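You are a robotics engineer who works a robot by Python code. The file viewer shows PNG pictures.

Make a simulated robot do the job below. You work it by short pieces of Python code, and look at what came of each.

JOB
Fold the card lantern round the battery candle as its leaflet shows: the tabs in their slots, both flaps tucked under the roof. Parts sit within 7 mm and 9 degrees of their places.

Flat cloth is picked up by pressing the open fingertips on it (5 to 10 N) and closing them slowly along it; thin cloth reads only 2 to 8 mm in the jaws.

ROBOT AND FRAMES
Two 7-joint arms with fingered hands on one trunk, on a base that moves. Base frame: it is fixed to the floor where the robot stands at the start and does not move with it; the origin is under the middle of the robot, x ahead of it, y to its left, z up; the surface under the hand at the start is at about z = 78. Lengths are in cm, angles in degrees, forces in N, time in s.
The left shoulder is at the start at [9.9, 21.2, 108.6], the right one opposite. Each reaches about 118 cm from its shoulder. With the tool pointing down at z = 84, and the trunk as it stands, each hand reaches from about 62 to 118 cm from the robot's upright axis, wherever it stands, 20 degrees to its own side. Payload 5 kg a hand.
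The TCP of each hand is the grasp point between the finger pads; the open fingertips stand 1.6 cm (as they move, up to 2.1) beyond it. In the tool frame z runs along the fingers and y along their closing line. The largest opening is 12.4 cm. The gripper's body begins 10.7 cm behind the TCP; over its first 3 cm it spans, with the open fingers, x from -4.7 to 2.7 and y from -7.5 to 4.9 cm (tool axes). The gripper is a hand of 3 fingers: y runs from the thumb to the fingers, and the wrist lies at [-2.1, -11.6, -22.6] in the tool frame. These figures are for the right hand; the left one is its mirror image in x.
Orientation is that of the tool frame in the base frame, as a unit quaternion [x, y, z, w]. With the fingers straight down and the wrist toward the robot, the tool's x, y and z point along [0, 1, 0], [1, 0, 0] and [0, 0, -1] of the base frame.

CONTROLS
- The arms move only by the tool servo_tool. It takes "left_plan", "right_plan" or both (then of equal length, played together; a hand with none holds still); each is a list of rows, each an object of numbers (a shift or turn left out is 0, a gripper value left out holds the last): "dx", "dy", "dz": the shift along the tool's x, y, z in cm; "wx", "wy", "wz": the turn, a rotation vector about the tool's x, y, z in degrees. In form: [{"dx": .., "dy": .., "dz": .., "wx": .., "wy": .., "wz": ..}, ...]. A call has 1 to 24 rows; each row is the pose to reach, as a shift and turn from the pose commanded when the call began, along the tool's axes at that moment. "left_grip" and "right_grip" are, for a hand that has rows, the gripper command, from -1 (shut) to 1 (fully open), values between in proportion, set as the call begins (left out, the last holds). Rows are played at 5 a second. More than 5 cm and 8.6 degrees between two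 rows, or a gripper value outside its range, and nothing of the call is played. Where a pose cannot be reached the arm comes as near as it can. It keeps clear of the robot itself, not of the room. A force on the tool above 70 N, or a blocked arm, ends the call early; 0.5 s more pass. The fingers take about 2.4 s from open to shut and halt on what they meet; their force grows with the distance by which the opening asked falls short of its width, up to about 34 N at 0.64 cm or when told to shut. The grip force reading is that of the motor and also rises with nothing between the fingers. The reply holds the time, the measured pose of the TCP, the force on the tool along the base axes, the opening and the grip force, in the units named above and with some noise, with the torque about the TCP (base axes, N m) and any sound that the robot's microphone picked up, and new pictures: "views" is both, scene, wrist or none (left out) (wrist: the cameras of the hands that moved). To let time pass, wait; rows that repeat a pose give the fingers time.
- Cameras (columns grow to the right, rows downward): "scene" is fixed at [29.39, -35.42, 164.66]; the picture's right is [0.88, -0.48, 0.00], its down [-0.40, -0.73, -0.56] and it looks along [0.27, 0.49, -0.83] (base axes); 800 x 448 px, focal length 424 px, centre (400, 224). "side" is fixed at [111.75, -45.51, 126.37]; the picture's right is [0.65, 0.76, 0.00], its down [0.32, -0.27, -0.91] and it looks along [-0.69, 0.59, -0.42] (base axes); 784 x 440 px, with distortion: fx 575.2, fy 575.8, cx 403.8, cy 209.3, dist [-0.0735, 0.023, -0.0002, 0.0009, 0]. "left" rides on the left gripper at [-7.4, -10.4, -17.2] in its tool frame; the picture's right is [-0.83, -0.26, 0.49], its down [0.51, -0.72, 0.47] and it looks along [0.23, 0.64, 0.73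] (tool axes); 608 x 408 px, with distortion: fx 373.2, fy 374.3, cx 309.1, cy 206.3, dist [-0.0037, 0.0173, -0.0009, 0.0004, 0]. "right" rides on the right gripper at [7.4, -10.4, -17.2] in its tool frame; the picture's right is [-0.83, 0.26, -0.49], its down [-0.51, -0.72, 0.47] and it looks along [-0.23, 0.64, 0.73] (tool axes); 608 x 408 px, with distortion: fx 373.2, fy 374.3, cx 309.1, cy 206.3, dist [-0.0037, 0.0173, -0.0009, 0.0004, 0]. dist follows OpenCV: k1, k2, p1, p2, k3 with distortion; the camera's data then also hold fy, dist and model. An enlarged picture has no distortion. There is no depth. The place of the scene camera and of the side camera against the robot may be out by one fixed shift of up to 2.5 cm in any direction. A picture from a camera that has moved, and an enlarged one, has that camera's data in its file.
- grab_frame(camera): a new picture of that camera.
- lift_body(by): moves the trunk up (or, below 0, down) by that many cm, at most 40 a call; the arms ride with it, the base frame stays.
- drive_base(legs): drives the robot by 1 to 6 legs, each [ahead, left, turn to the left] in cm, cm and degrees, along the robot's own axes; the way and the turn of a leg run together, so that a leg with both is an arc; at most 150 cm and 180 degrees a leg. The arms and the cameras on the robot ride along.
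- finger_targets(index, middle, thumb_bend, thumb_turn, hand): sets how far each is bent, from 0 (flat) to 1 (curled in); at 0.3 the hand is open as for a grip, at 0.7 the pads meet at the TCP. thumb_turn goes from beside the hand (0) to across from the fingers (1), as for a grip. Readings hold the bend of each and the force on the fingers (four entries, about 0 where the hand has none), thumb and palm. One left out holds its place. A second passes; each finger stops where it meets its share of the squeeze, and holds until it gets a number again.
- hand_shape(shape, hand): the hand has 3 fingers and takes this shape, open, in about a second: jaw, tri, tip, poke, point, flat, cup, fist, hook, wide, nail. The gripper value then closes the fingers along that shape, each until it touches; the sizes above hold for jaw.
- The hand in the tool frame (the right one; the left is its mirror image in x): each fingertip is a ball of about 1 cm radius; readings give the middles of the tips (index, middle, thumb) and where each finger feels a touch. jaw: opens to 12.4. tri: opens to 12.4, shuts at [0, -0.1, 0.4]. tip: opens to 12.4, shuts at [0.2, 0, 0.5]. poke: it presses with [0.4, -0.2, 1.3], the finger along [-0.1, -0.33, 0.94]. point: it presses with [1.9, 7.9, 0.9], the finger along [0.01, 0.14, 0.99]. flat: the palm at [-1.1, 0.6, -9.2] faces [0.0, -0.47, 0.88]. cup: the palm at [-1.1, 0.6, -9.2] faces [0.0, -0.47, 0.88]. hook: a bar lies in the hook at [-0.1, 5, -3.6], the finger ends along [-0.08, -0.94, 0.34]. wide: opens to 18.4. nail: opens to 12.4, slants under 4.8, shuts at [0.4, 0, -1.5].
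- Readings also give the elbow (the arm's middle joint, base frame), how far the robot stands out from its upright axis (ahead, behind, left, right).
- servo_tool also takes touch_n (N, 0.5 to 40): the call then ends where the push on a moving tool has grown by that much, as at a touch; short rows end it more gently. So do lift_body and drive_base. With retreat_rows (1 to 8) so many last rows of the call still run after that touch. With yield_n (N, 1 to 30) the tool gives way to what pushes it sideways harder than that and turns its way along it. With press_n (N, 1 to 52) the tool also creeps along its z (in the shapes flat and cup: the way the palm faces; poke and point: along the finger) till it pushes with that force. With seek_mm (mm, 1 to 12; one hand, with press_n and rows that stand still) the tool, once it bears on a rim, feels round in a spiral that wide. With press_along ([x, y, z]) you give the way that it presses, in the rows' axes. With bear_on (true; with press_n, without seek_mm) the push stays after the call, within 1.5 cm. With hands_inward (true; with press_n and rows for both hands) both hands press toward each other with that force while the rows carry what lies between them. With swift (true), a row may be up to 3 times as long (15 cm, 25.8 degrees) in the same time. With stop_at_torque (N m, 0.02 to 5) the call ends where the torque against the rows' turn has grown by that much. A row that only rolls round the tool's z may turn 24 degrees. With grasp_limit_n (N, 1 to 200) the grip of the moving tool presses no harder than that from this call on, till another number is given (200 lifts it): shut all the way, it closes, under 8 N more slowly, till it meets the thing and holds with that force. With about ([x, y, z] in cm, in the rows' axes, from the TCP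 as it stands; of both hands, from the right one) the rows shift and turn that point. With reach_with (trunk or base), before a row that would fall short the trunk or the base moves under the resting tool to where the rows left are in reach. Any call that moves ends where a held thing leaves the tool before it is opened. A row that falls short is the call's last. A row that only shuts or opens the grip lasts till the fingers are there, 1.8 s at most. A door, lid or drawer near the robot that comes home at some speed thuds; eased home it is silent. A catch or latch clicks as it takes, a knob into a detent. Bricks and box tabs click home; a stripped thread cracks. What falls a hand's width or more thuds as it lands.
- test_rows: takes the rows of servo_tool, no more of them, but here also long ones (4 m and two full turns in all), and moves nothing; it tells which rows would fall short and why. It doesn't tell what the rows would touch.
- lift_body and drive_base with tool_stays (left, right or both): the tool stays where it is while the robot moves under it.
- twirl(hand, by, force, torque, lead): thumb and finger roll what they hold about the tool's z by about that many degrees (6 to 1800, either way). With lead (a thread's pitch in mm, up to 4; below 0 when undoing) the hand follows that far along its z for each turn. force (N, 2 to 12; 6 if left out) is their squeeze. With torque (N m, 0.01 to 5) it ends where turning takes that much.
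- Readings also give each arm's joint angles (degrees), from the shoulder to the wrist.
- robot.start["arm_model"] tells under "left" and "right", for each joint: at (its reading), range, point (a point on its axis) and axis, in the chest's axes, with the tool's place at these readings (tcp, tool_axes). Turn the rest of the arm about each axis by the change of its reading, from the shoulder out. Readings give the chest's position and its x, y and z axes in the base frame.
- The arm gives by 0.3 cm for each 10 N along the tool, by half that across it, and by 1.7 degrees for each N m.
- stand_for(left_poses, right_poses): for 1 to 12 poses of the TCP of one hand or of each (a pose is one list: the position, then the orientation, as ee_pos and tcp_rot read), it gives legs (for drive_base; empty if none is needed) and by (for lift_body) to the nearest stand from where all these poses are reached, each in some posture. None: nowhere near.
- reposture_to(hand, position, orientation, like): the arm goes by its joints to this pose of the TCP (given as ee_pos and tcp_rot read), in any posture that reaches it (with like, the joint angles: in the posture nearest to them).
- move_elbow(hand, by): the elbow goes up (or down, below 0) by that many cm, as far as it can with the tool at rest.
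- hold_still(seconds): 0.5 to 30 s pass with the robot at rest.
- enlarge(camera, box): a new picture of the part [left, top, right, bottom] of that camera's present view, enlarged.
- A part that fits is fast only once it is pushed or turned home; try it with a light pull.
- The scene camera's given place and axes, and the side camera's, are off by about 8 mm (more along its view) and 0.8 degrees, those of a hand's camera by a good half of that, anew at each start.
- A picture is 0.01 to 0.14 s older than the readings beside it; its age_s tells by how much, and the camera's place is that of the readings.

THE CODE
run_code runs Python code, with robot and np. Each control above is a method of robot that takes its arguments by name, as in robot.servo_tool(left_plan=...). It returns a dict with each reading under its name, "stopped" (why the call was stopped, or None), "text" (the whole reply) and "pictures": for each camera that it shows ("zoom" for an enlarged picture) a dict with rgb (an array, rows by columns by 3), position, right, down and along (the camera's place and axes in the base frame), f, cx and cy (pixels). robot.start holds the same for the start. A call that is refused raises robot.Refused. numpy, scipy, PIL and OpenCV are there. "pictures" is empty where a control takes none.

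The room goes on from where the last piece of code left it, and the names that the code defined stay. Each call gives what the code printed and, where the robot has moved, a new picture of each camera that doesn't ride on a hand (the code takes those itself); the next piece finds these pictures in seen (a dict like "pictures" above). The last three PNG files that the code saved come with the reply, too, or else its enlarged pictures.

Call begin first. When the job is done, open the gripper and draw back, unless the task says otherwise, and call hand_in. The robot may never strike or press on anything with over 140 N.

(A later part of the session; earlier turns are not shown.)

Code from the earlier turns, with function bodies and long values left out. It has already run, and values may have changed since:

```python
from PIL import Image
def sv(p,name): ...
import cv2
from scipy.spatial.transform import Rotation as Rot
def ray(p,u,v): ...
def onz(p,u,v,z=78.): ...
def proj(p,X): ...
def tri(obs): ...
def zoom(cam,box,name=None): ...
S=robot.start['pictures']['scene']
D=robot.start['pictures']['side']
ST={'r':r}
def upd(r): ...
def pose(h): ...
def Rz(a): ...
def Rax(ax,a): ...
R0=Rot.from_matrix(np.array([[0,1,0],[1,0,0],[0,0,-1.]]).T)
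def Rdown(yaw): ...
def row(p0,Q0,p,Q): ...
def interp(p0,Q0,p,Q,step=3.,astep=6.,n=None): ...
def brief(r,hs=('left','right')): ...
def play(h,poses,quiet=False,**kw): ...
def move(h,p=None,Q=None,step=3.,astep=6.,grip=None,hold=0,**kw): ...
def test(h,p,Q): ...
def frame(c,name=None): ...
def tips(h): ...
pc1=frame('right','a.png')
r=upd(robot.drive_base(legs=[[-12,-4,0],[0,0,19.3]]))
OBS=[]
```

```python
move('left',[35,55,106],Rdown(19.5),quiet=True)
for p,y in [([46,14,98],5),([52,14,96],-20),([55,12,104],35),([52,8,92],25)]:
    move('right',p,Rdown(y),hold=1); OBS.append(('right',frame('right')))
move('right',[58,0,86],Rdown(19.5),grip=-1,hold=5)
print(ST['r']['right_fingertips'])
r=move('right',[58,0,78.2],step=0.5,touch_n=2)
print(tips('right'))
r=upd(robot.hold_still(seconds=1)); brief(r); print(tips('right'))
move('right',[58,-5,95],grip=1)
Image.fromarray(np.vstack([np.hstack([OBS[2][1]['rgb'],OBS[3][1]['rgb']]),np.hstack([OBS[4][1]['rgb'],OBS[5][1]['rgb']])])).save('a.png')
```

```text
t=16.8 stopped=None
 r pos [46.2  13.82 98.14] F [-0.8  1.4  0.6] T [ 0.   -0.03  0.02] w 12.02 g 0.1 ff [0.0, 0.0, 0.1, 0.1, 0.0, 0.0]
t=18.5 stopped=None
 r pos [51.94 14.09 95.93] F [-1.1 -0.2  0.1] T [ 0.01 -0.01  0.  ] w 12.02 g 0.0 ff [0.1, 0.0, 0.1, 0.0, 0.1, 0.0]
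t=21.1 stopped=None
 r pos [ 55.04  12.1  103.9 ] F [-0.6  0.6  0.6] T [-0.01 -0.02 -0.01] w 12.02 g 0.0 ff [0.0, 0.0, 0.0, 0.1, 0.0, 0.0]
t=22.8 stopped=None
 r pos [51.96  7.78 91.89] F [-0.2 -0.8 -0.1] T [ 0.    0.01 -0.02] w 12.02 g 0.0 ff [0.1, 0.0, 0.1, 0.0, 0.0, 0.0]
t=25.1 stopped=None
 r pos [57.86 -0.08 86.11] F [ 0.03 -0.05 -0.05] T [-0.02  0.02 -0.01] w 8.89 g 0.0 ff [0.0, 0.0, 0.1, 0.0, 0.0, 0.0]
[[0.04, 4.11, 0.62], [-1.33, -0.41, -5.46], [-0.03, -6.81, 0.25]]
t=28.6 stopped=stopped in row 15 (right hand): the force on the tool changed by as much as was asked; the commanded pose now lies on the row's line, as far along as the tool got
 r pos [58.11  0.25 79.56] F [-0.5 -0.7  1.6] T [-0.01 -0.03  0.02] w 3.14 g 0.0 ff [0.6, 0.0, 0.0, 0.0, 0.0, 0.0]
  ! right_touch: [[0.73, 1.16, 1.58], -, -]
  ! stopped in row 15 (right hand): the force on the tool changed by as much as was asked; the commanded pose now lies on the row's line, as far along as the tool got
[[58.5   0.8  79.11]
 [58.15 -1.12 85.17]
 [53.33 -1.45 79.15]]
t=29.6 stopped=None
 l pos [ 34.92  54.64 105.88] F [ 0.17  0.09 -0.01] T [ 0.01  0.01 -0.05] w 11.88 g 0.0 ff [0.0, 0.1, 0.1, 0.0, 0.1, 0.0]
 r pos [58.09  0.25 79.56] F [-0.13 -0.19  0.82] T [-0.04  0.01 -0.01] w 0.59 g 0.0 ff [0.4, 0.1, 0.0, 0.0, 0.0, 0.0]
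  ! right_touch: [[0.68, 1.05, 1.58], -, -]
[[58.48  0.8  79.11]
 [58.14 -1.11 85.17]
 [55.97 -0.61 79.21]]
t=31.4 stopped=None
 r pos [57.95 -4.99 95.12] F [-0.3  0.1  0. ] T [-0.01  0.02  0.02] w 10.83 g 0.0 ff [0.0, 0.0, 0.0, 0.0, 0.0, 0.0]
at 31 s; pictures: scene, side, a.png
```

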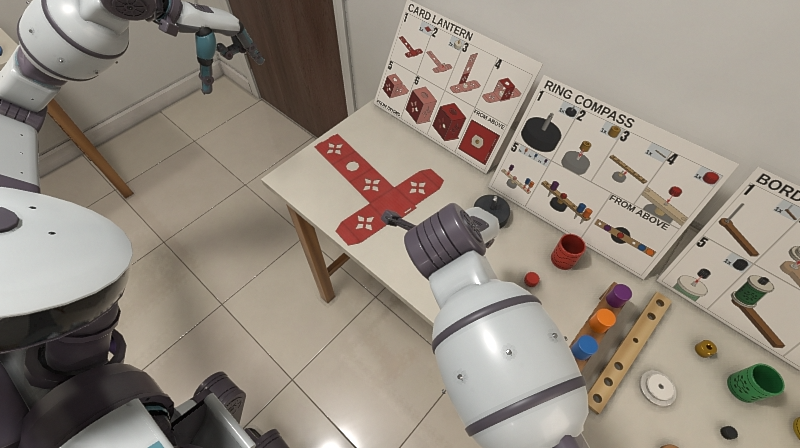

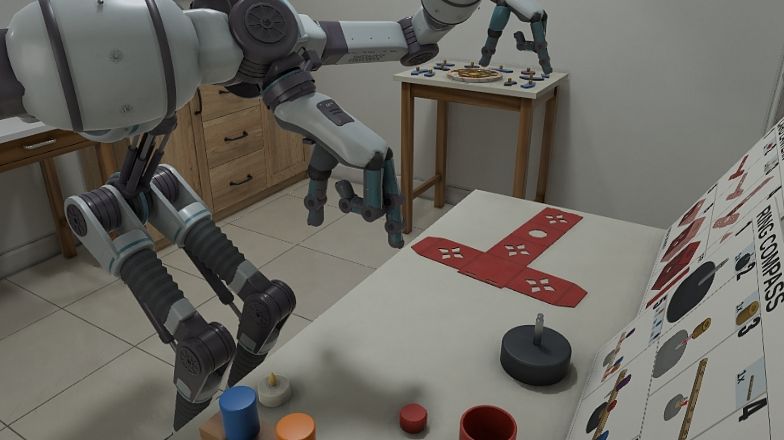

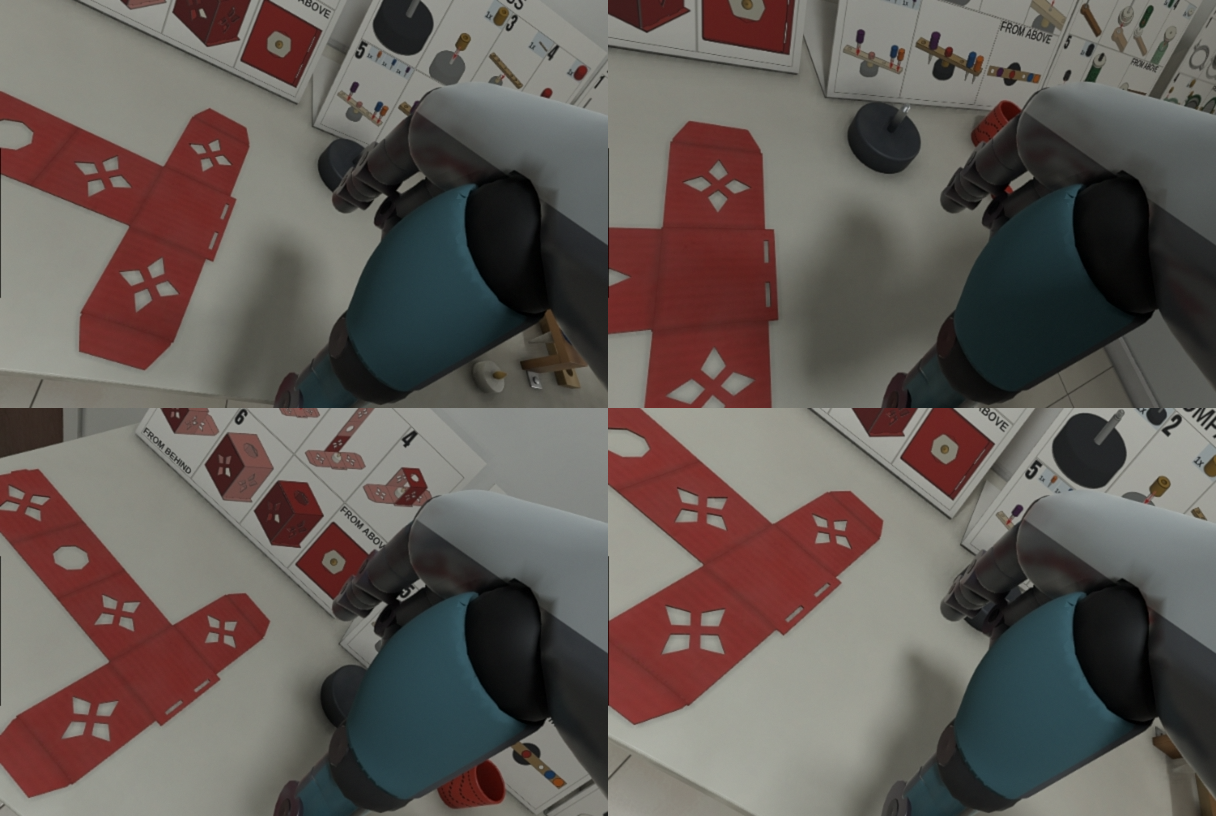

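```python
move('right',[58,-16,98],Rdown(10),quiet=True)
for p,y in [([45,32,98],19.5),([52,32,96],50),([54,36,102],-5),([50,28,93],30)]:
    move('left',p,Rdown(y),hold=1); OBS.append(('left',frame('left')))
move('left',[42,48,102],Rdown(19.5),quiet=True)
Image.fromarray(np.vstack([np.hstack([OBS[6][1]['rgb'],OBS[7][1]['rgb']]),np.hstack([OBS[8][1]['rgb'],OBS[9][1]['rgb']])])).save('a.png')
zs2=zoom('scene',[300,120,460,260]); zd2=zoom('side',[400,195,600,315])
from scipy import ndimage as ndi
def holes(p,minA=12):
    im=p['rgb'].astype(float); red=(im[...,0]-0.5*(im[...,1]+im[...,2]))/(im.sum(2)+1)
    m=red>0.11
    lab,n=ndi.label(~m); out=[]
    for i in range(1,n+1):
        ys,xs=np.nonzero(lab==i)
        if len(xs)<minA or len(xs)>6000 or xs.min()==0 or ys.min()==0 or xs.max()==im.shape[1]-1 or ys.max()==im.shape[0]-1: continue
        X=onz(p,xs.mean(),ys.mean(),78.2)
        if 40<X[0]<75 and 10<X[1]<53: out.append((xs.mean(),ys.mean(),len(xs),X))
    return out
for c,p in OBS+[('scene',zs2),('side',zd2)]:
    H=holes(p); print(c,len(H),[tuple(np.round(h[3][:2],1)) for h in H][:5])
```

```text
t=36.9 stopped=None
 l pos [45.   31.91 97.97] F [ 0.2 -0.4 -0.9] T [ 0.03 -0.02 -0.02] w 11.88 g 0.0 ff [0.0, 0.0, 0.0, 0.0, 0.1, 0.0]
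t=38.8 stopped=None
 l pos [51.93 32.18 95.93] F [-0.3 -0.8  0.1] T [ 0.   -0.04  0.  ] w 11.88 g 0.0 ff [0.0, 0.1, 0.1, 0.0, 0.0, 0.1]
t=41.2 stopped=None
 l pos [ 54.12  35.99 101.81] F [0.5 0.8 0.6] T [0.03 0.   0.01] w 11.88 g 0.0 ff [0.0, 0.1, 0.0, 0.1, 0.0, 0.0]
t=43.1 stopped=None
 l pos [49.91 27.85 93.07] F [-0.5  0.2  0.9] T [ 0.   -0.05 -0.02] w 11.88 g 0.1 ff [0.1, 0.0, 0.1, 0.0, 0.0, 0.0]
left 13 [(np.float64(68.3), np.float64(26.0)), (np.float64(67.1), np.float64(24.1)), (np.float64(66.5), np.float64(27.2)), (np.float64(65.2), np.float64(25.3)), (np.float64(58.0), np.float64(32.6))]
right 14 [(np.float64(55.3), np.float64(34.1)), (np.float64(57.2), np.float64(32.9)), (np.float64(65.7), np.float64(27.4)), (np.float64(67.6), np.float64(26.1)), (np.float64(54.0), np.float64(32.2))]
right 14 [(np.float64(67.7), np.float64(26.1)), (np.float64(65.8), np.float64(27.3)), (np.float64(66.4), np.float64(24.2)), (np.float64(57.2), np.float64(32.8)), (np.float64(64.5), np.float64(25.4))]
right 9 [(np.float64(67.6), np.float64(26.4)), (np.float64(65.7), np.float64(27.7)), (np.float64(66.3), np.float64(24.5)), (np.float64(64.4), np.float64(25.8)), (np.float64(60.1), np.float64(20.7))]
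right 18 [(np.float64(51.8), np.float64(50.7)), (np.float64(53.7), np.float64(49.4)), (np.float64(52.4), np.float64(47.5)), (np.float64(53.8), np.float64(40.7)), (np.float64(55.2), np.float64(33.8))]
right 14 [(np.float64(55.5), np.float64(34.1)), (np.float64(57.4), np.float64(32.8)), (np.float64(54.3), np.float64(32.2)), (np.float64(56.2), np.float64(30.9)), (np.float64(66.1), np.float64(27.3))]
left 15 [(np.float64(68.2), np.float64(26.2)), (np.float64(67.0), np.float64(24.3)), (np.float64(66.4), np.float64(27.4)), (np.float64(65.1), np.float64(25.6)), (np.float64(60.8), np.float64(20.6))]
left 13 [(np.float64(68.1), np.float64(26.1)), (np.float64(66.2), np.float64(27.4)), (np.float64(66.9), np.float64(24.3)), (np.float64(65.0), np.float64(25.5)), (np.float64(54.5), np.float64(49.5))]
left 13 [(np.float64(66.7), np.float64(24.0)), (np.float64(68.0), np.float64(25.9)), (np.float64(64.8), np.float64(25.3)), (np.float64(66.1), np.float64(27.2)), (np.float64(60.6), np.float64(20.3))]
left 14 [(np.float64(68.2), np.float64(26.1)), (np.float64(66.9), np.float64(24.2)), (np.float64(66.3), np.float64(27.4)), (np.float64(65.0), np.float64(25.5)), (np.float64(60.7), np.float64(20.5))]
scene 19 [(np.float64(53.4), np.float64(48.3)), (np.float64(55.2), np.float64(47.1)), (np.float64(52.2), np.float64(46.5)), (np.float64(54.0), np.float64(45.3)), (np.float64(55.3), np.float64(38.5))]
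side 19 [(np.float64(54.9), np.float64(44.1)), (np.float64(53.8), np.float64(42.3)), (np.float64(56.6), np.float64(42.9)), (np.float64(55.5), np.float64(41.2)), (np.float64(56.7), np.float64(34.8))]
at 46 s; pictures: scene, side, a.png
```

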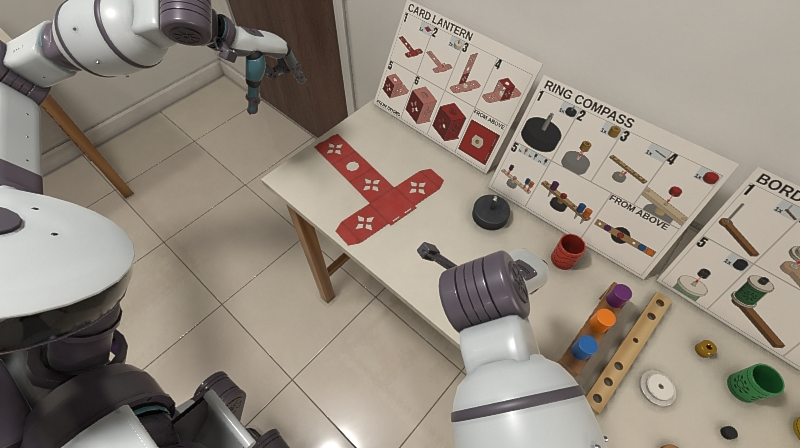

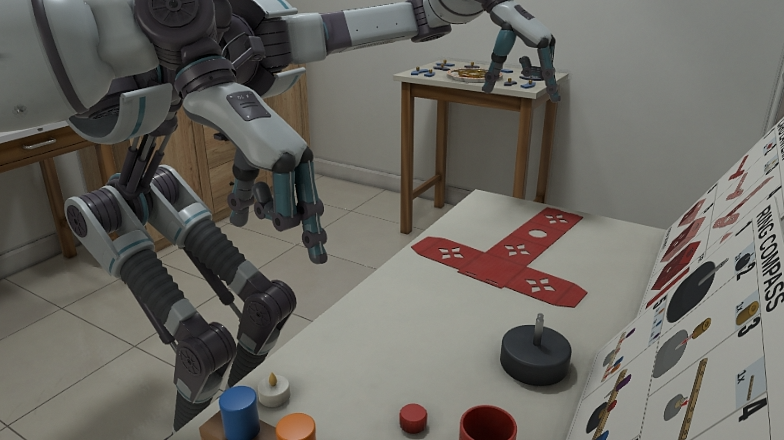

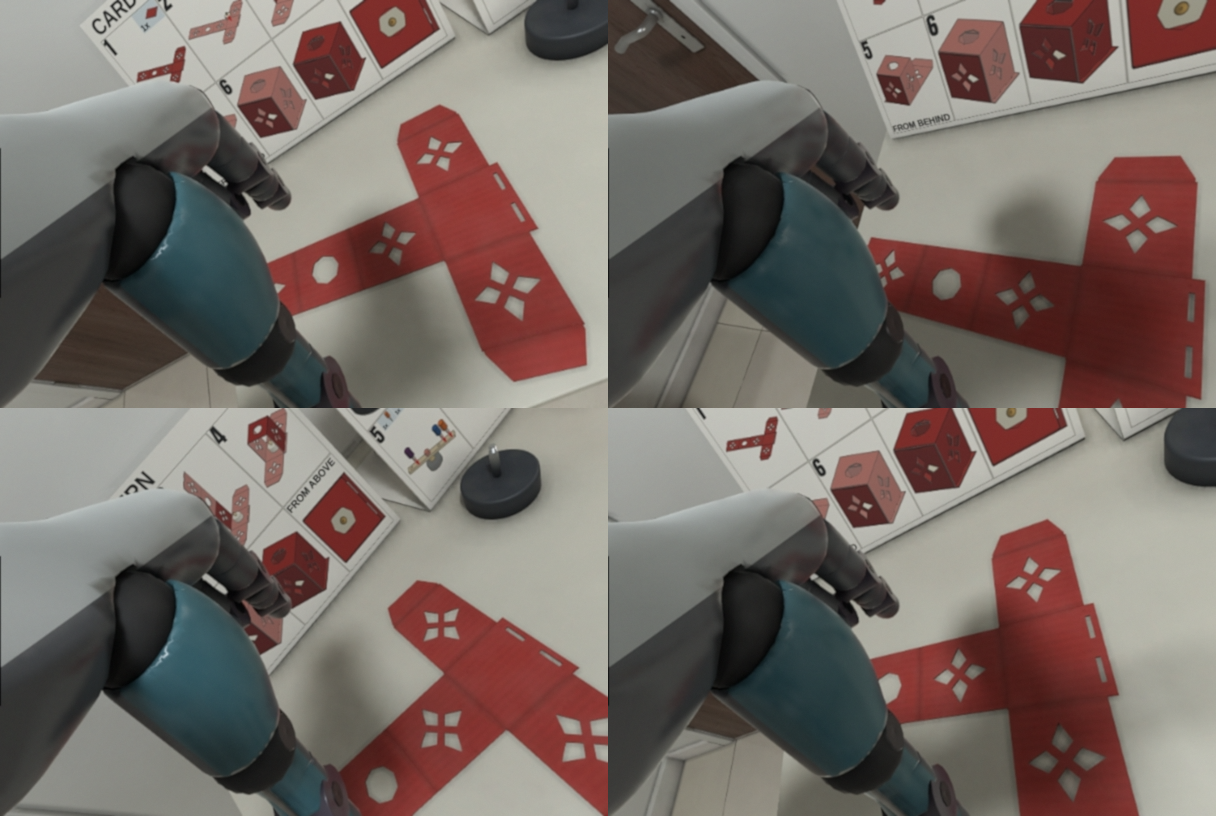

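```python
from scipy.optimize import least_squares
from scipy.spatial import cKDTree
ALL=OBS+[('scene',zs2),('side',zd2)]
Hs=holes(zs2); ref=np.array([h[3][:2] for h in Hs])+np.array([-1.3,1.9])
def match(c,p):
    H=holes(p); X=np.array([h[3][:2] for h in H])
    if c=='scene': X=X+[-1.3,1.9]
    if c=='side': X=X+[-2.7,5.2]
    for it in range(6):
        d,i=cKDTree(ref).query(X); ok=d<1.3
        A=np.c_[X,np.ones(len(X))]
        M=np.linalg.lstsq(A[ok],ref[i[ok]],rcond=None)[0] if it>1 else None
        X=A@M if M is not None else X+np.median(ref[i]-X,0)
    d,i=cKDTree(ref).query(X)
    return [(i[k],H[k][0],H[k][1]) for k in range(len(H)) if d[k]<0.4]
MM=[match(c,p) for c,p in ALL]; print([len(m) for m in MM])
def corr(p,x):
    M=np.array([p['right'],p['down'],p['along']]).T
    q=dict(p); q['position']=np.array(p['position'])+M@x[:3]
    M2=M@Rot.from_rotvec(np.radians(x[3:])).as_matrix()
    q['right'],q['down'],q['along']=M2.T
    return q
cams=['left','right','scene','side']
def res(x):
    C=dict(zip(cams,x[:24].reshape(4,6))); P=np.c_[x[24:].reshape(-1,2),np.full(len(ref),78.1)]
    out=[]
    for (c,p),m in zip(ALL,MM):
        m=np.array(m); q=corr(p,C[c]); out.append(((proj(q,P[m[:,0].astype(int)])-m[:,1:])/(0.8 if c in('left','right') else 0.8)).ravel())
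    for c in cams:
        out.append(C[c]/(np.array([.4,.4,.5,.45,.45,.45]) if c in('left','right') else np.array([1.7,1.7,2,.8,.8,.8])))
    return np.concatenate(out)
s=least_squares(res,np.r_[np.zeros(24),ref.ravel()],loss='soft_l1')
CC=dict(zip(cams,s.x[:24].reshape(4,6))); HP=s.x[24:].reshape(-1,2)
print(CC,np.sqrt(np.mean(s.fun**2))); print(HP)
def fix(c,p): return corr(p,CC[c])
def ortho(p,org,ang,ur,vr,z=78.2,s=25):
    # image: right = u, up = v
    us=np.arange(ur[0],ur[1],1/s); vs=np.arange(vr[1],vr[0],-1/s)
    U,V=np.meshgrid(us,vs); a=np.radians(ang)
    X=np.stack([org[0]+U*np.cos(a)-V*np.sin(a),org[1]+U*np.sin(a)+V*np.cos(a),np.full(U.shape,z)],-1).reshape(-1,3)
    uv=proj(p,X).reshape(U.shape+(2,)).astype(np.float32)
    im=cv2.remap(p['rgb'],uv[...,0],uv[...,1],cv2.INTER_CUBIC)
    return im
def grid(im,ur,vr,s=25,d=2):
    im=im.copy()
    for u in np.arange(np.ceil(ur[0]/d)*d,ur[1],d):
        x=int(round((u-ur[0])*s)); im[:,x:x+1]=(im[:,x:x+1]*0.5+np.array([0,127,127])).astype(np.uint8); cv2.putText(im,'%g'%u,(x+2,12),0,0.4,(0,0,255),1)
    for v in np.arange(np.ceil(vr[0]/d)*d,vr[1],d):
        y=int(round((vr[1]-v)*s)); im[y:y+1]=(im[y:y+1]*0.5+np.array([0,127,127])).astype(np.uint8); cv2.putText(im,'%g'%v,(2,y-2),0,0.4,(0,0,255),1)
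    return im
```

```text
[13, 14, 14, 9, 18, 14, 15, 13, 13, 14, 19, 19]
{'left': array([ 0.18,  0.12,  0.32, -0.11, -0.12,  0.17]), 'right': array([-0.9 , -0.12,  1.02,  0.37,  0.87, -0.07]), 'scene': array([-1.66, -1.65, -0.12, -0.22, -0.  , -0.27]), 'side': array([ 1.9 , -1.46,  0.12,  0.4 ,  0.01, -0.47])} 0.6457713734830376
[[52.51 50.7 ]
 [54.35 49.44]
 [51.29 48.85]
 [53.12 47.57]
 [54.47 40.82]
 [55.84 34.02]
 [57.69 32.78]
 [66.09 27.41]
 [67.93 26.17]
 [54.6  32.17]
 [56.46 30.92]
 [64.84 25.56]
 [66.7  24.3 ]
 [60.59 20.59]
 [48.95 23.99]
 [56.63 19.8 ]
 [50.8  22.73]
 [47.71 22.12]
 [49.57 20.88]]
at 46 s; pictures: none, as the robot has not moved
```

```python
C0=np.array([57.82,24.14]); A0=11.3
im=ortho(fix('scene',zs2),C0,A0,(-18,18),(-8,34),s=28); Image.fromarray(grid(im,(-18,18),(-8,34),28)).save('a.png')
im=ortho(fix('right',OBS[3][1]),C0,A0,(-8,18),(-7,7),s=45); Image.fromarray(grid(im,(-8,18),(-7,7),45,1)).save('b.png')
im=ortho(fix('scene',frame('scene')),C0,19.3,(-25,35),(-60,40),z=78,s=10); Image.fromarray(grid(im,(-25,35),(-60,40),10,5)).save('c.png')
```

```text
at 48 s; pictures: a.png, b.png, c.png
```

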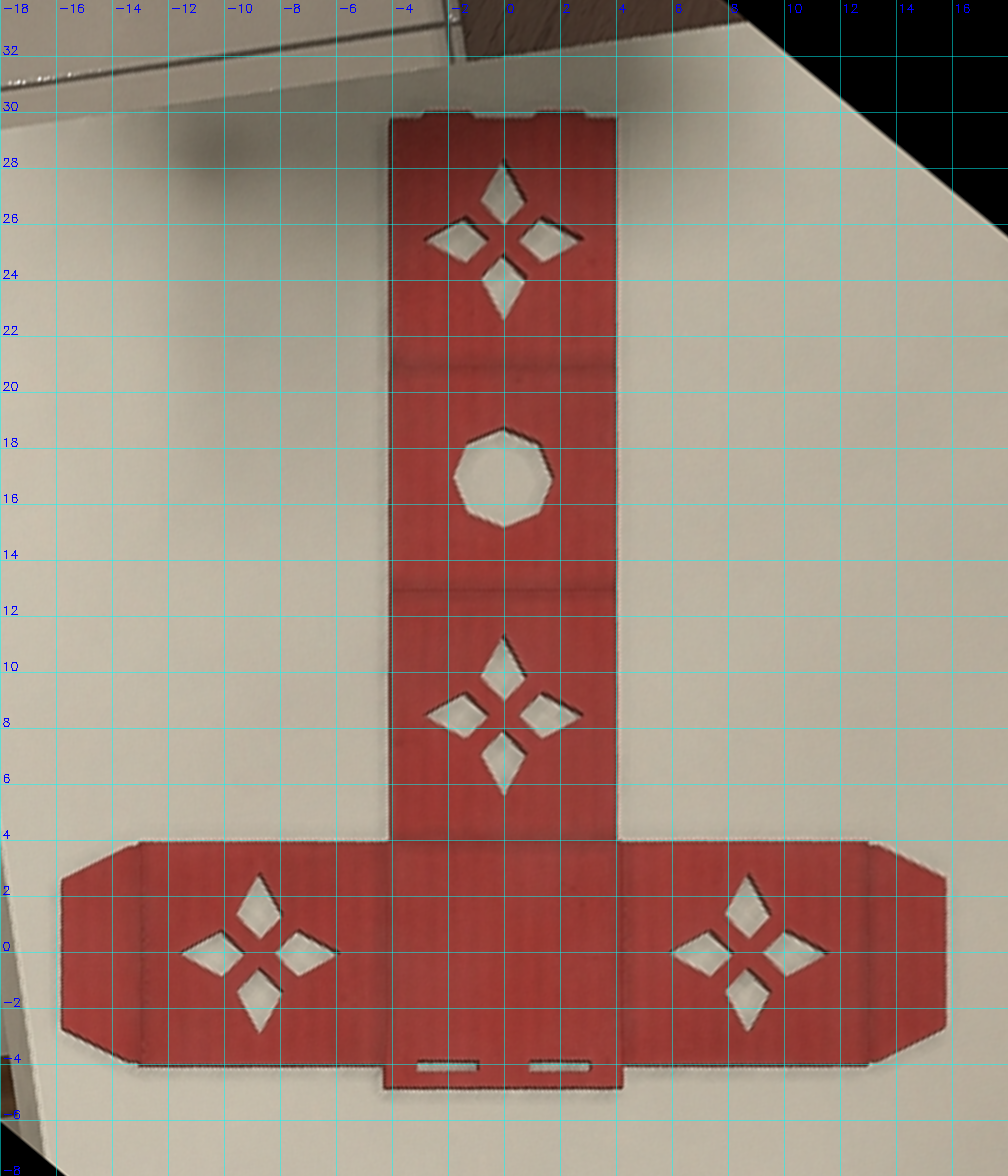

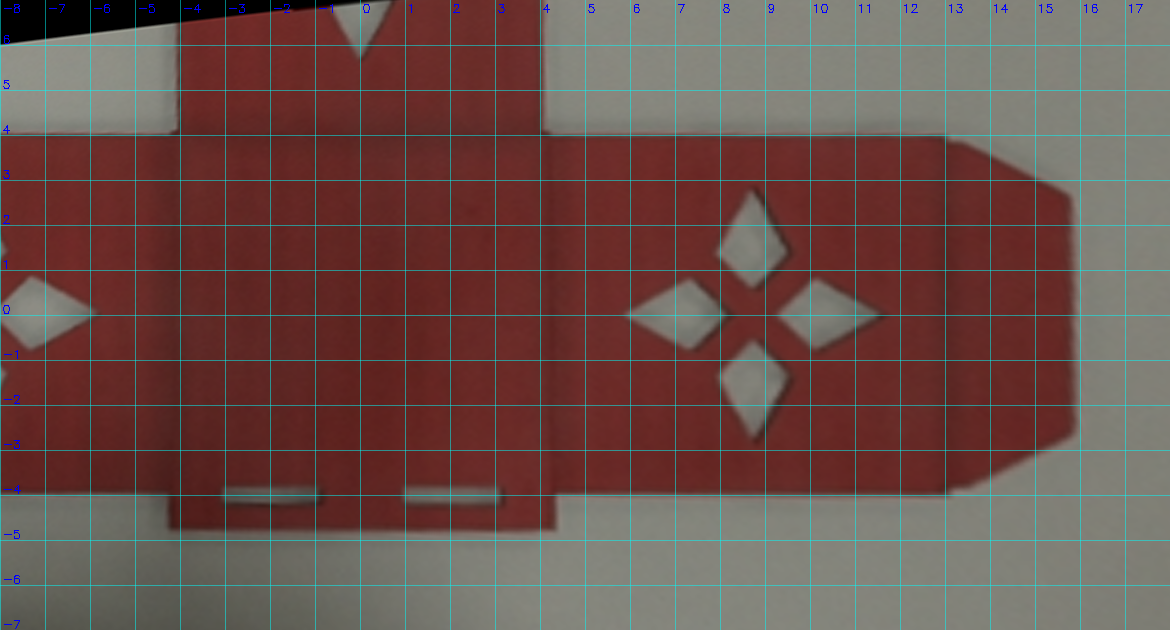

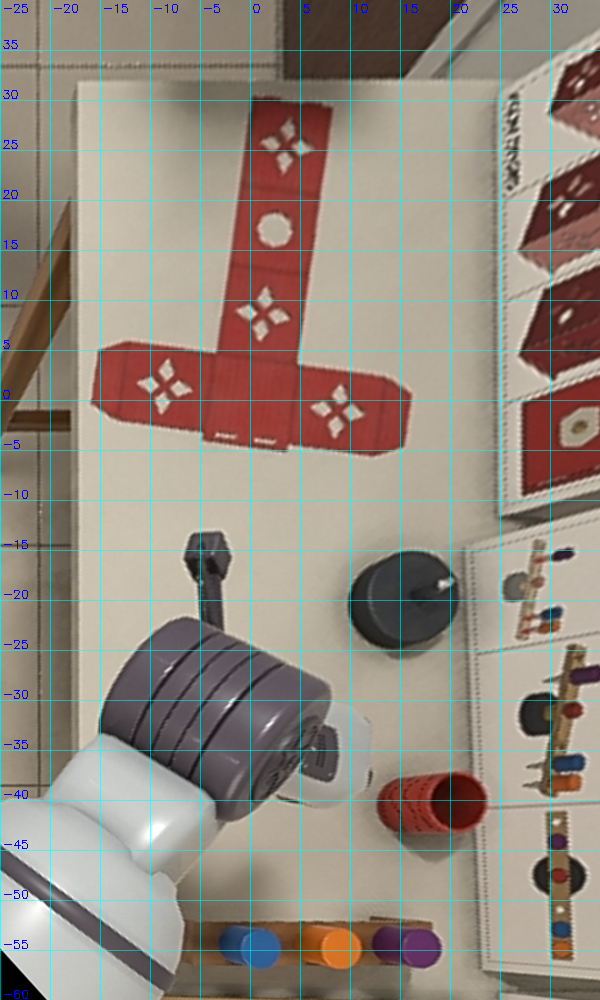

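```python
move('right',[55,-27,93],Rdown(0),hold=2)
p1=fix('right',frame('right','a.png'))
zc=fix('side',zoom('side',[240,360,320,420],'b.png'))
move('right',[59,-24,93],Rdown(-25),hold=2)
p2=fix('right',frame('right','c.png'))
```

```text
t=51.6 stopped=None
 r pos [ 55.2  -27.23  93.07] F [ 0.01 -0.45 -0.28] T [-0.05 -0.01  0.01] w 11.37 g 0.0 ff [0.0, 0.1, 0.1, 0.0, 0.0, 0.0]
t=53.7 stopped=None
 r pos [ 58.84 -23.97  93.03] F [0.48 0.14 0.04] T [-0.01  0.    0.01] w 11.37 g 0.0 ff [0.0, 0.0, 0.0, 0.0, 0.1, 0.0]
at 54 s; pictures: scene, side, a.png, b.png, c.png
```

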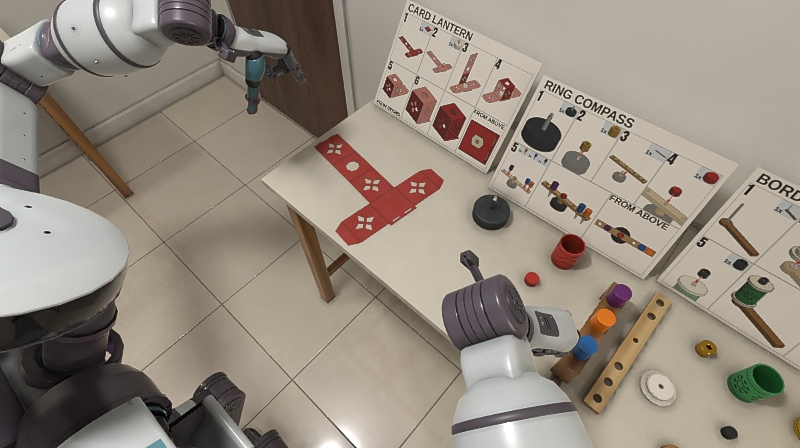

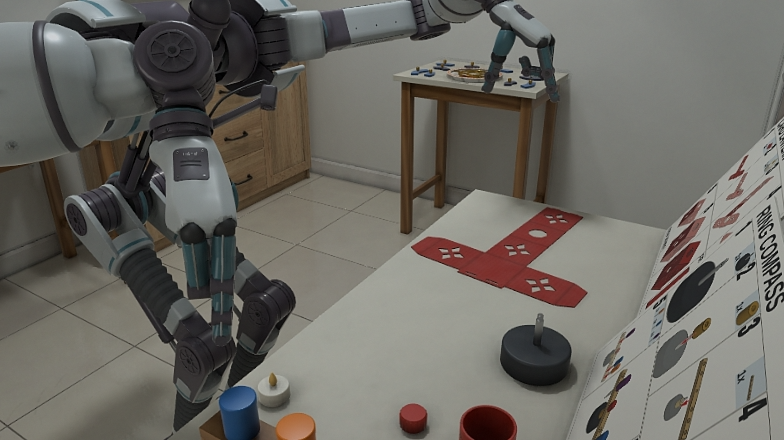

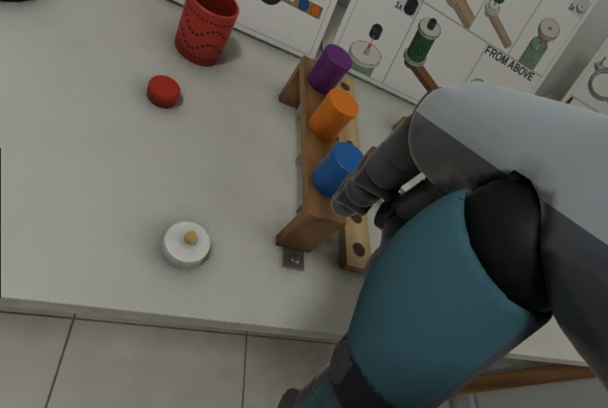

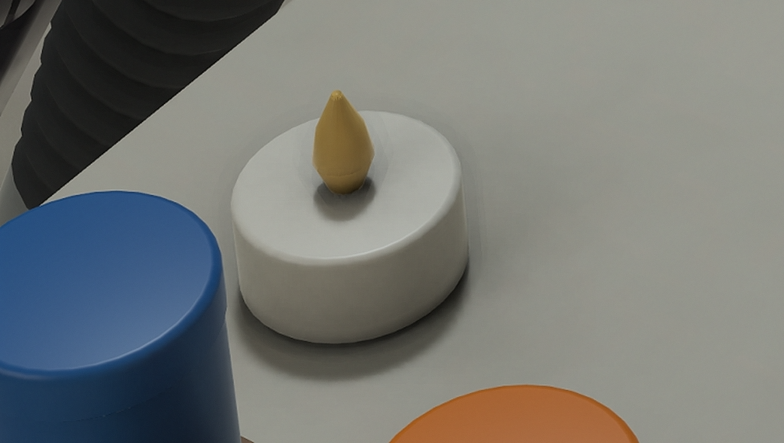

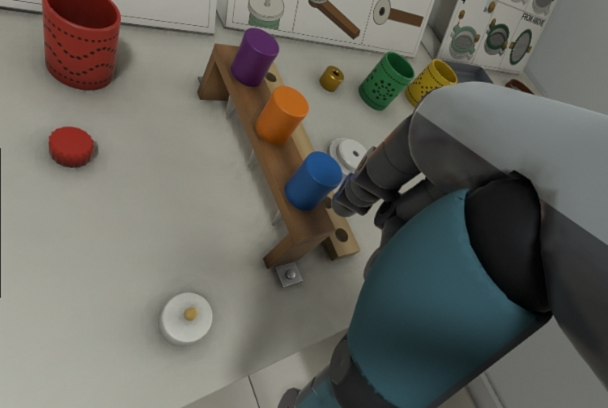

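```python
print(tri([(p1,187.5,242.5),(p2,187.5,316.5),(zc,346,185)]))
for z in (79.7,): print(onz(p1,187.5,242.5,z),onz(p2,187.5,316.5,z),onz(zc,346,185,z),onz(fix('scene',S),508,346,z),onz(fix('right',pc1),157,319,z))
print(np.linalg.norm(onz(p2,162,316,79.7)-onz(p2,213,316,79.7)))
print(onz(p1,293,260,78))
cand=(onz(p1,187.5,242.5,79.7)+onz(p2,187.5,316.5,79.7))/2
move('right',[cand[0],cand[1],86],Rdown(15),grip=0.1,hold=5)
print(ST['r']['right_fingertips'])
frame('right','a.png'); zoom('side',[180,280,380,430],'b.png')
```

```text
(array([ 61.15, -19.93,  79.62]), [0.08042526087558516, 0.058911631490016755, 0.031652542570479204])
[ 61.15 -19.85  79.7 ] [ 61.09 -19.95  79.7 ] [ 61.26 -20.    79.7 ] [ 61.34 -19.94  79.7 ] [ 61.32 -20.02  79.7 ]
3.854648778911825
[ 66.04 -29.88  78.  ]
t=58.2 stopped=None
 r pos [ 61.32 -20.02  85.86] F [ 0.01  0.07 -0.22] T [0.   0.01 0.01] w 6.96 g 0.0 ff [0.1, 0.0, 0.0, 0.0, 0.1, 0.1]
[[-0.08, 4.39, 0.5], [-1.3, -0.35, -5.72], [-0.02, -4.52, 0.37]]
at 58 s; pictures: scene, side, a.png, b.png
```

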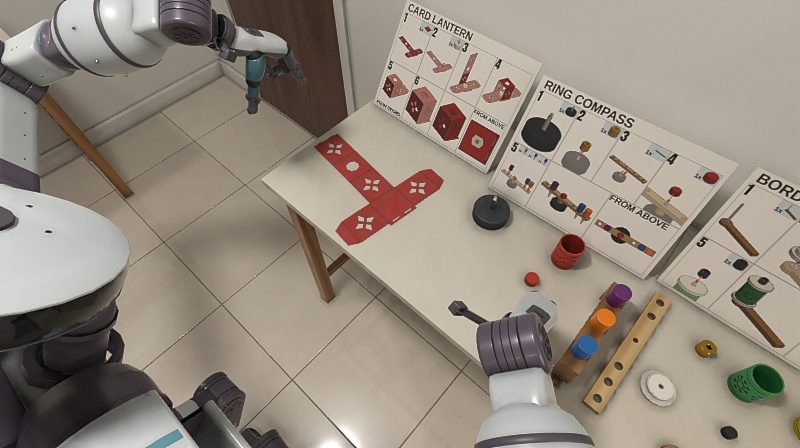

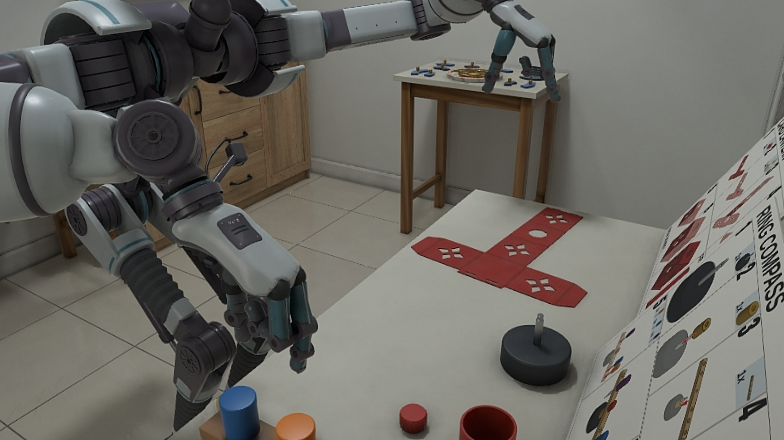

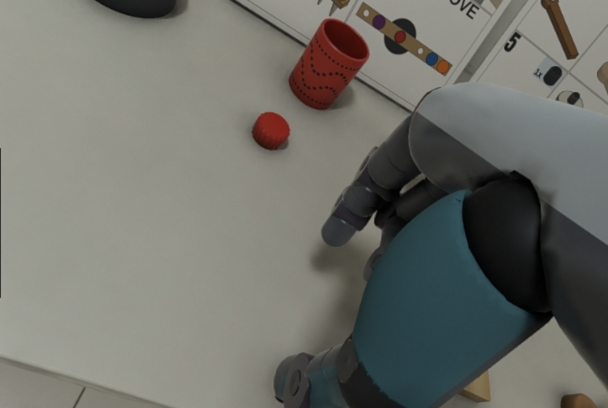

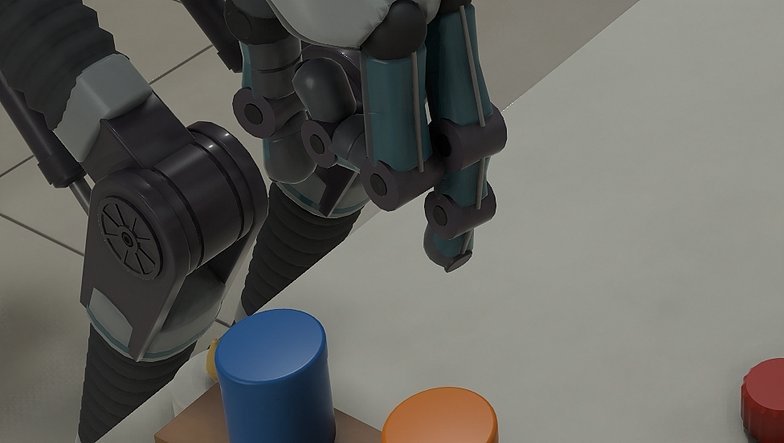

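```python
cand=np.array([61.2,-19.93])
move('right',[cand[0],cand[1],81.5],Rdown(15),step=1.5,hold=1)
move('right',[cand[0],cand[1],79.72],Rdown(15),step=0.5,touch_n=2.5,hold=1)
r=move('right',grip=-1,hold=10,grasp_limit_n=8)
print(r['right_fingertips'],tips('right'))
r=move('right',[cand[0],cand[1],84],step=1.0)
frame('right','a.png')
```

```text
t=59.2 stopped=None
 r pos [ 61.02 -19.69  81.51] F [0.1 0.2 0.5] T [0.   0.02 0.  ] w 6.96 g 0.0 ff [0.0, 0.0, 0.0, 0.0, 0.0, 0.1]
t=60.4 stopped=None
 r pos [ 61.13 -20.11  79.78] F [-0.2 -0.1 -0.8] T [ 0.    0.02 -0.02] w 6.96 g 0.0 ff [0.1, 0.1, 0.0, 0.0, 0.0, 0.0]
t=65.1 stopped=None
 r pos [ 61.13 -20.11  79.8 ] F [ 0.05  0.02 -0.01] T [-0.01  0.02  0.01] w 0.00 g 8.0 ff [0.0, 0.0, 0.0, 0.0, 0.1, 0.1]
[[0.4, 0.43, 0.45], [-1.36, -0.58, -6.17], [-0.1, -1.16, 0.38]] [[ 61.44 -19.61  79.35]
 [ 60.92 -21.57  85.97]
 [ 60.04 -20.51  79.42]]
t=66.6 stopped=None
 r pos [ 61.36 -19.96  83.95] F [ 0.   0.1 -0.1] T [-0.01  0.03 -0.02] w 0.00 g 8.0 ff [0.0, 0.0, 0.0, 0.0, 0.0, 0.0]
at 67 s; pictures: scene, side, a.png
```

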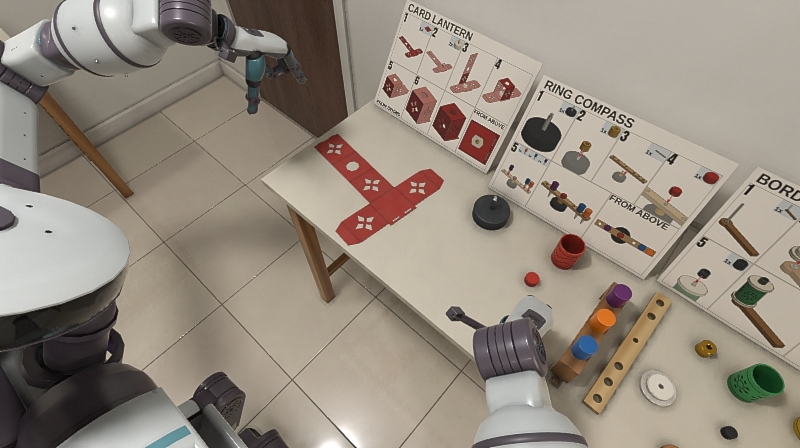

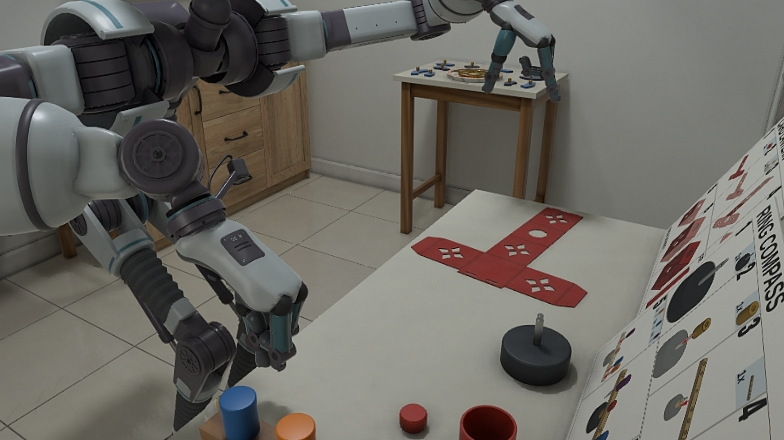

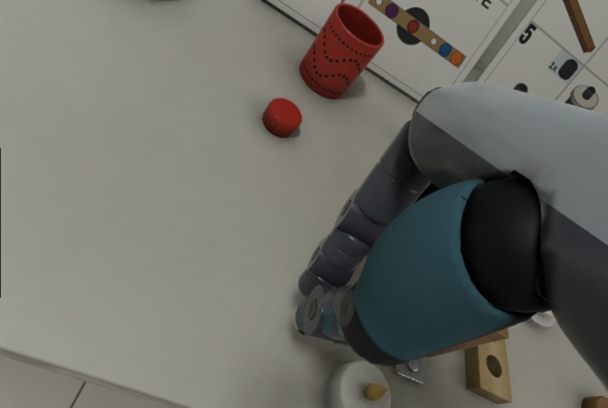

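```python
move('right',[61,-19,93],step=2)
upd(robot.hand_shape(shape='tri',hand='right'))
r=move('right',[55,-28,93],Rdown(0),hold=2,grasp_limit_n=200)
print(r['right_tcp_rot'])
r=upd(robot.hold_still(seconds=1)); brief(r); print(r['right_tcp_rot'])
p1=fix('right',frame('right','a.png'))
for g in (0.2,-0.2,-0.4):
    r=move('right',grip=g,hold=6,quiet=True); print(g,r['right_gripper_width'],r['right_fingertips'],r['right_ee_pos'])
```

```text
t=70.2 stopped=None
 r pos [ 60.79 -18.9   92.98] F [-0.7 -0.6  0.1] T [ 0.01  0.04 -0.01] w 0.00 g 8.1 ff [0.0, 0.0, 0.2, 0.0, 0.0, 0.0]
t=72.6 stopped=None
 r pos [ 55.15 -28.04  93.12] F [-0.18 -0.52  0.22] T [ 0.01  0.02 -0.01] w 12.03 g 0.0 ff [0.0, 0.1, 0.0, 0.0, 0.0, 0.0]
[0.71, 0.704, 0.0, 0.003]
t=73.6 stopped=None
 l pos [ 41.99  48.15 102.44] F [ 0.1  -0.16  0.2 ] T [-0.03 -0.02  0.04] w 11.86 g 0.1 ff [0.0, 0.0, 0.0, 0.0, 0.0, 0.0]
 r pos [ 55.1  -28.08  93.15] F [-0.02  0.11 -0.15] T [-0.03 -0.04 -0.03] w 12.03 g 0.1 ff [0.0, 0.0, 0.0, 0.0, 0.1, 0.0]
[0.709, 0.705, 0.0, 0.002]
0.2 7.39 [[1.17, 4.74, 0.46], [-1.24, 4.69, 0.49], [-0.01, -4.74, 0.36]] [55.1, -28.08, 93.14]
-0.2 4.95 [[1.19, 3.36, 0.48], [-1.09, 3.32, 0.45], [-0.03, -3.58, 0.3]] [55.1, -28.08, 93.14]
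-0.4 3.89 [[1.22, 2.85, 0.53], [-1.33, 2.84, 0.46], [-0.01, -2.91, 0.32]] [55.1, -28.08, 93.14]
at 81 s; pictures: scene, side, a.png
```

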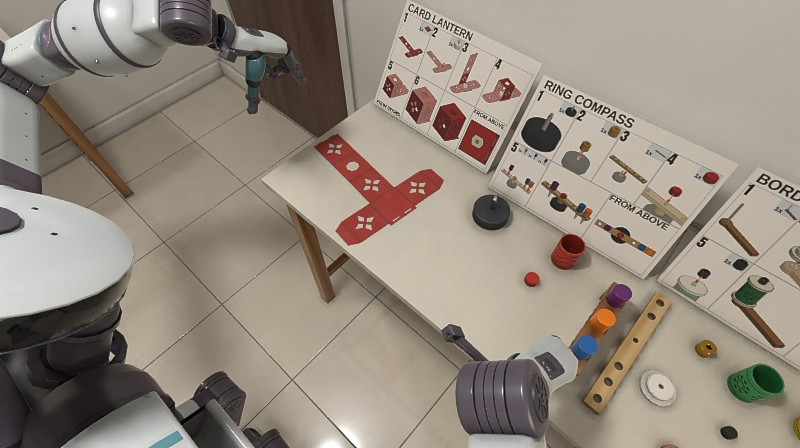

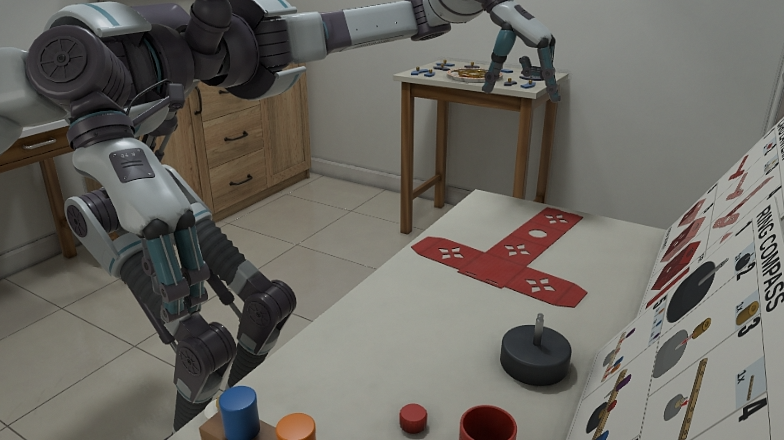

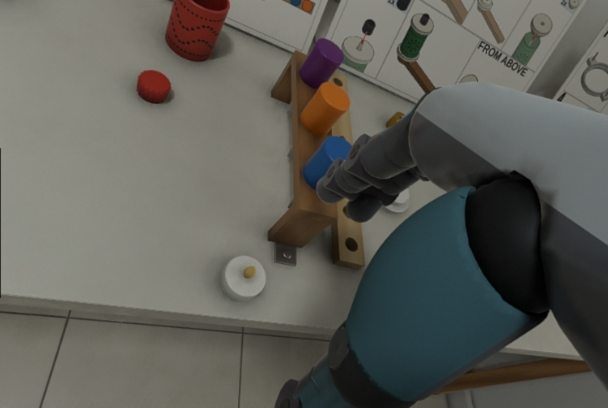

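```python
print('candle',onz(p1,245,276.5,79.65))
print('rack foot',onz(p1,268,239,78),onz(p1,303,249,78),onz(p1,285,255,78))
print('edge',onz(p1,100,304,78),onz(p1,330,328,78))
print('blue top',tri([(p1,335,152),(fix('side',D),237,398)]))
print('rack top corner',tri([(p1,298,208),(fix('side',D),199,427)]))
cand=onz(p1,245,276.5,79.65)
move('right',[cand[0],cand[1],93],Rdown(19),grip=0.1,hold=4)
frame('right','a.png')
```

```text
candle [ 60.86 -26.67  79.65]
rack foot [ 66.63 -27.72  78.  ] [ 67.74 -31.66  78.  ] [ 65.96 -30.    78.  ]
edge [ 54.27 -17.85  78.  ] [ 61.14 -36.9   78.  ]
blue top (array([ 70.5 , -27.88,  88.87]), [0.24292685192391106, 0.2429268519239081])
rack top corner (array([ 66.86, -29.42,  83.73]), [1.6621600883130896, 1.6621600883131042])
t=82.2 stopped=None
 r pos [ 60.81 -26.44  92.85] F [0.1  0.15 0.22] T [0.01 0.01 0.01] w 6.60 g 0.0 ff [0.0, 0.1, 0.0, 0.0, 0.1, 0.1]
at 82 s; pictures: scene, side, a.png
```

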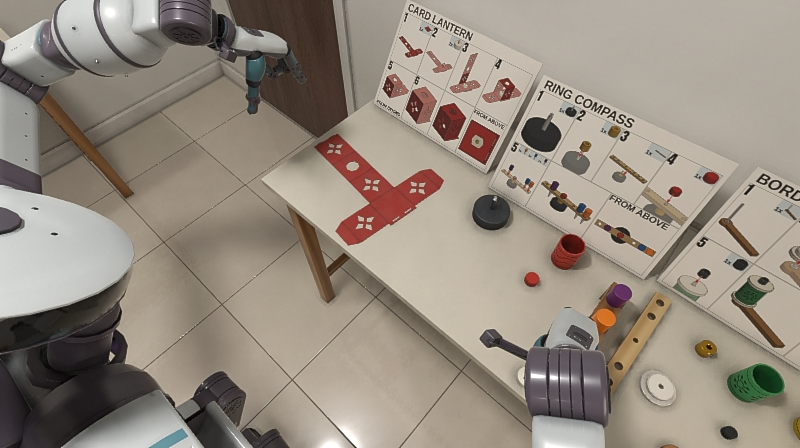

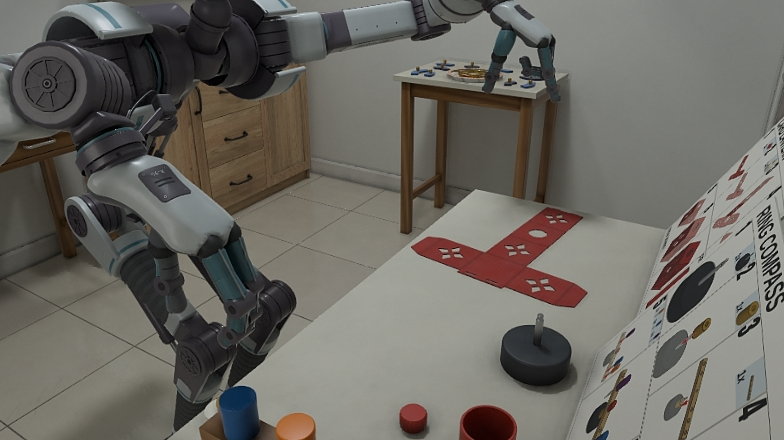

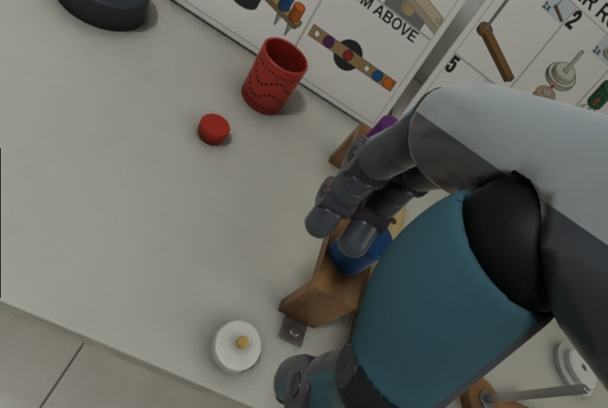

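```python
def still(t=0.5): return upd(robot.hold_still(seconds=t))
def goto(h,p,Q=None,step=3.,astep=6.,tol=0.07,**kw):
    r=move(h,p,Q,step,astep,hold=2,quiet=True,**kw)
    if r['stopped']: brief(r,(h,)); return r
    r=still()
    for i in range(2):
        e=np.linalg.norm(pose(h)[0]-p)
        if e<tol or e>1.5: break
        move(h,p,Q,hold=1,quiet=True); r=still()
    brief(r,(h,)); return r
pp=fix('right',frame('right')); c2=onz(pp,237.5,344.5,79.65); print(c2)
cand=(cand+c2)/2
goto('right',[cand[0],cand[1],92],Rdown(58))
goto('right',[cand[0],cand[1],84],Rdown(58),step=1.5,touch_n=3)
pp=fix('right',frame('right','a.png')); zoom('side',[150,290,350,440],'b.png')
print(ST['r']['right_fingertips'],proj(pp,tips('right')),proj(pp,cand))
```

```text
[ 60.71 -26.55  79.65]
t=85.7 stopped=None
 r pos [ 60.92 -26.36  92.47] F [-0.23  0.44  0.12] T [ 0.01 -0.01  0.02] w 6.60 g 0.1 ff [0.0, 0.1, 0.0, 0.0, 0.1, 0.0]
t=87.0 stopped=None
 r pos [ 60.71 -26.16  92.24] F [0.05 0.23 0.31] T [-0.01  0.    0.03] w 6.60 g 0.0 ff [0.0, 0.0, 0.1, 0.1, 0.0, 0.0]
[[1.18, 4.23, 0.48], [-1.25, 4.35, 0.43], [0.01, -4.6, 0.28]] [[323.57 225.78]
 [356.12 243.33]
 [303.06 381.48]] [[243.39 347.95]]
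at 87 s; pictures: scene, side, a.png, b.png
```

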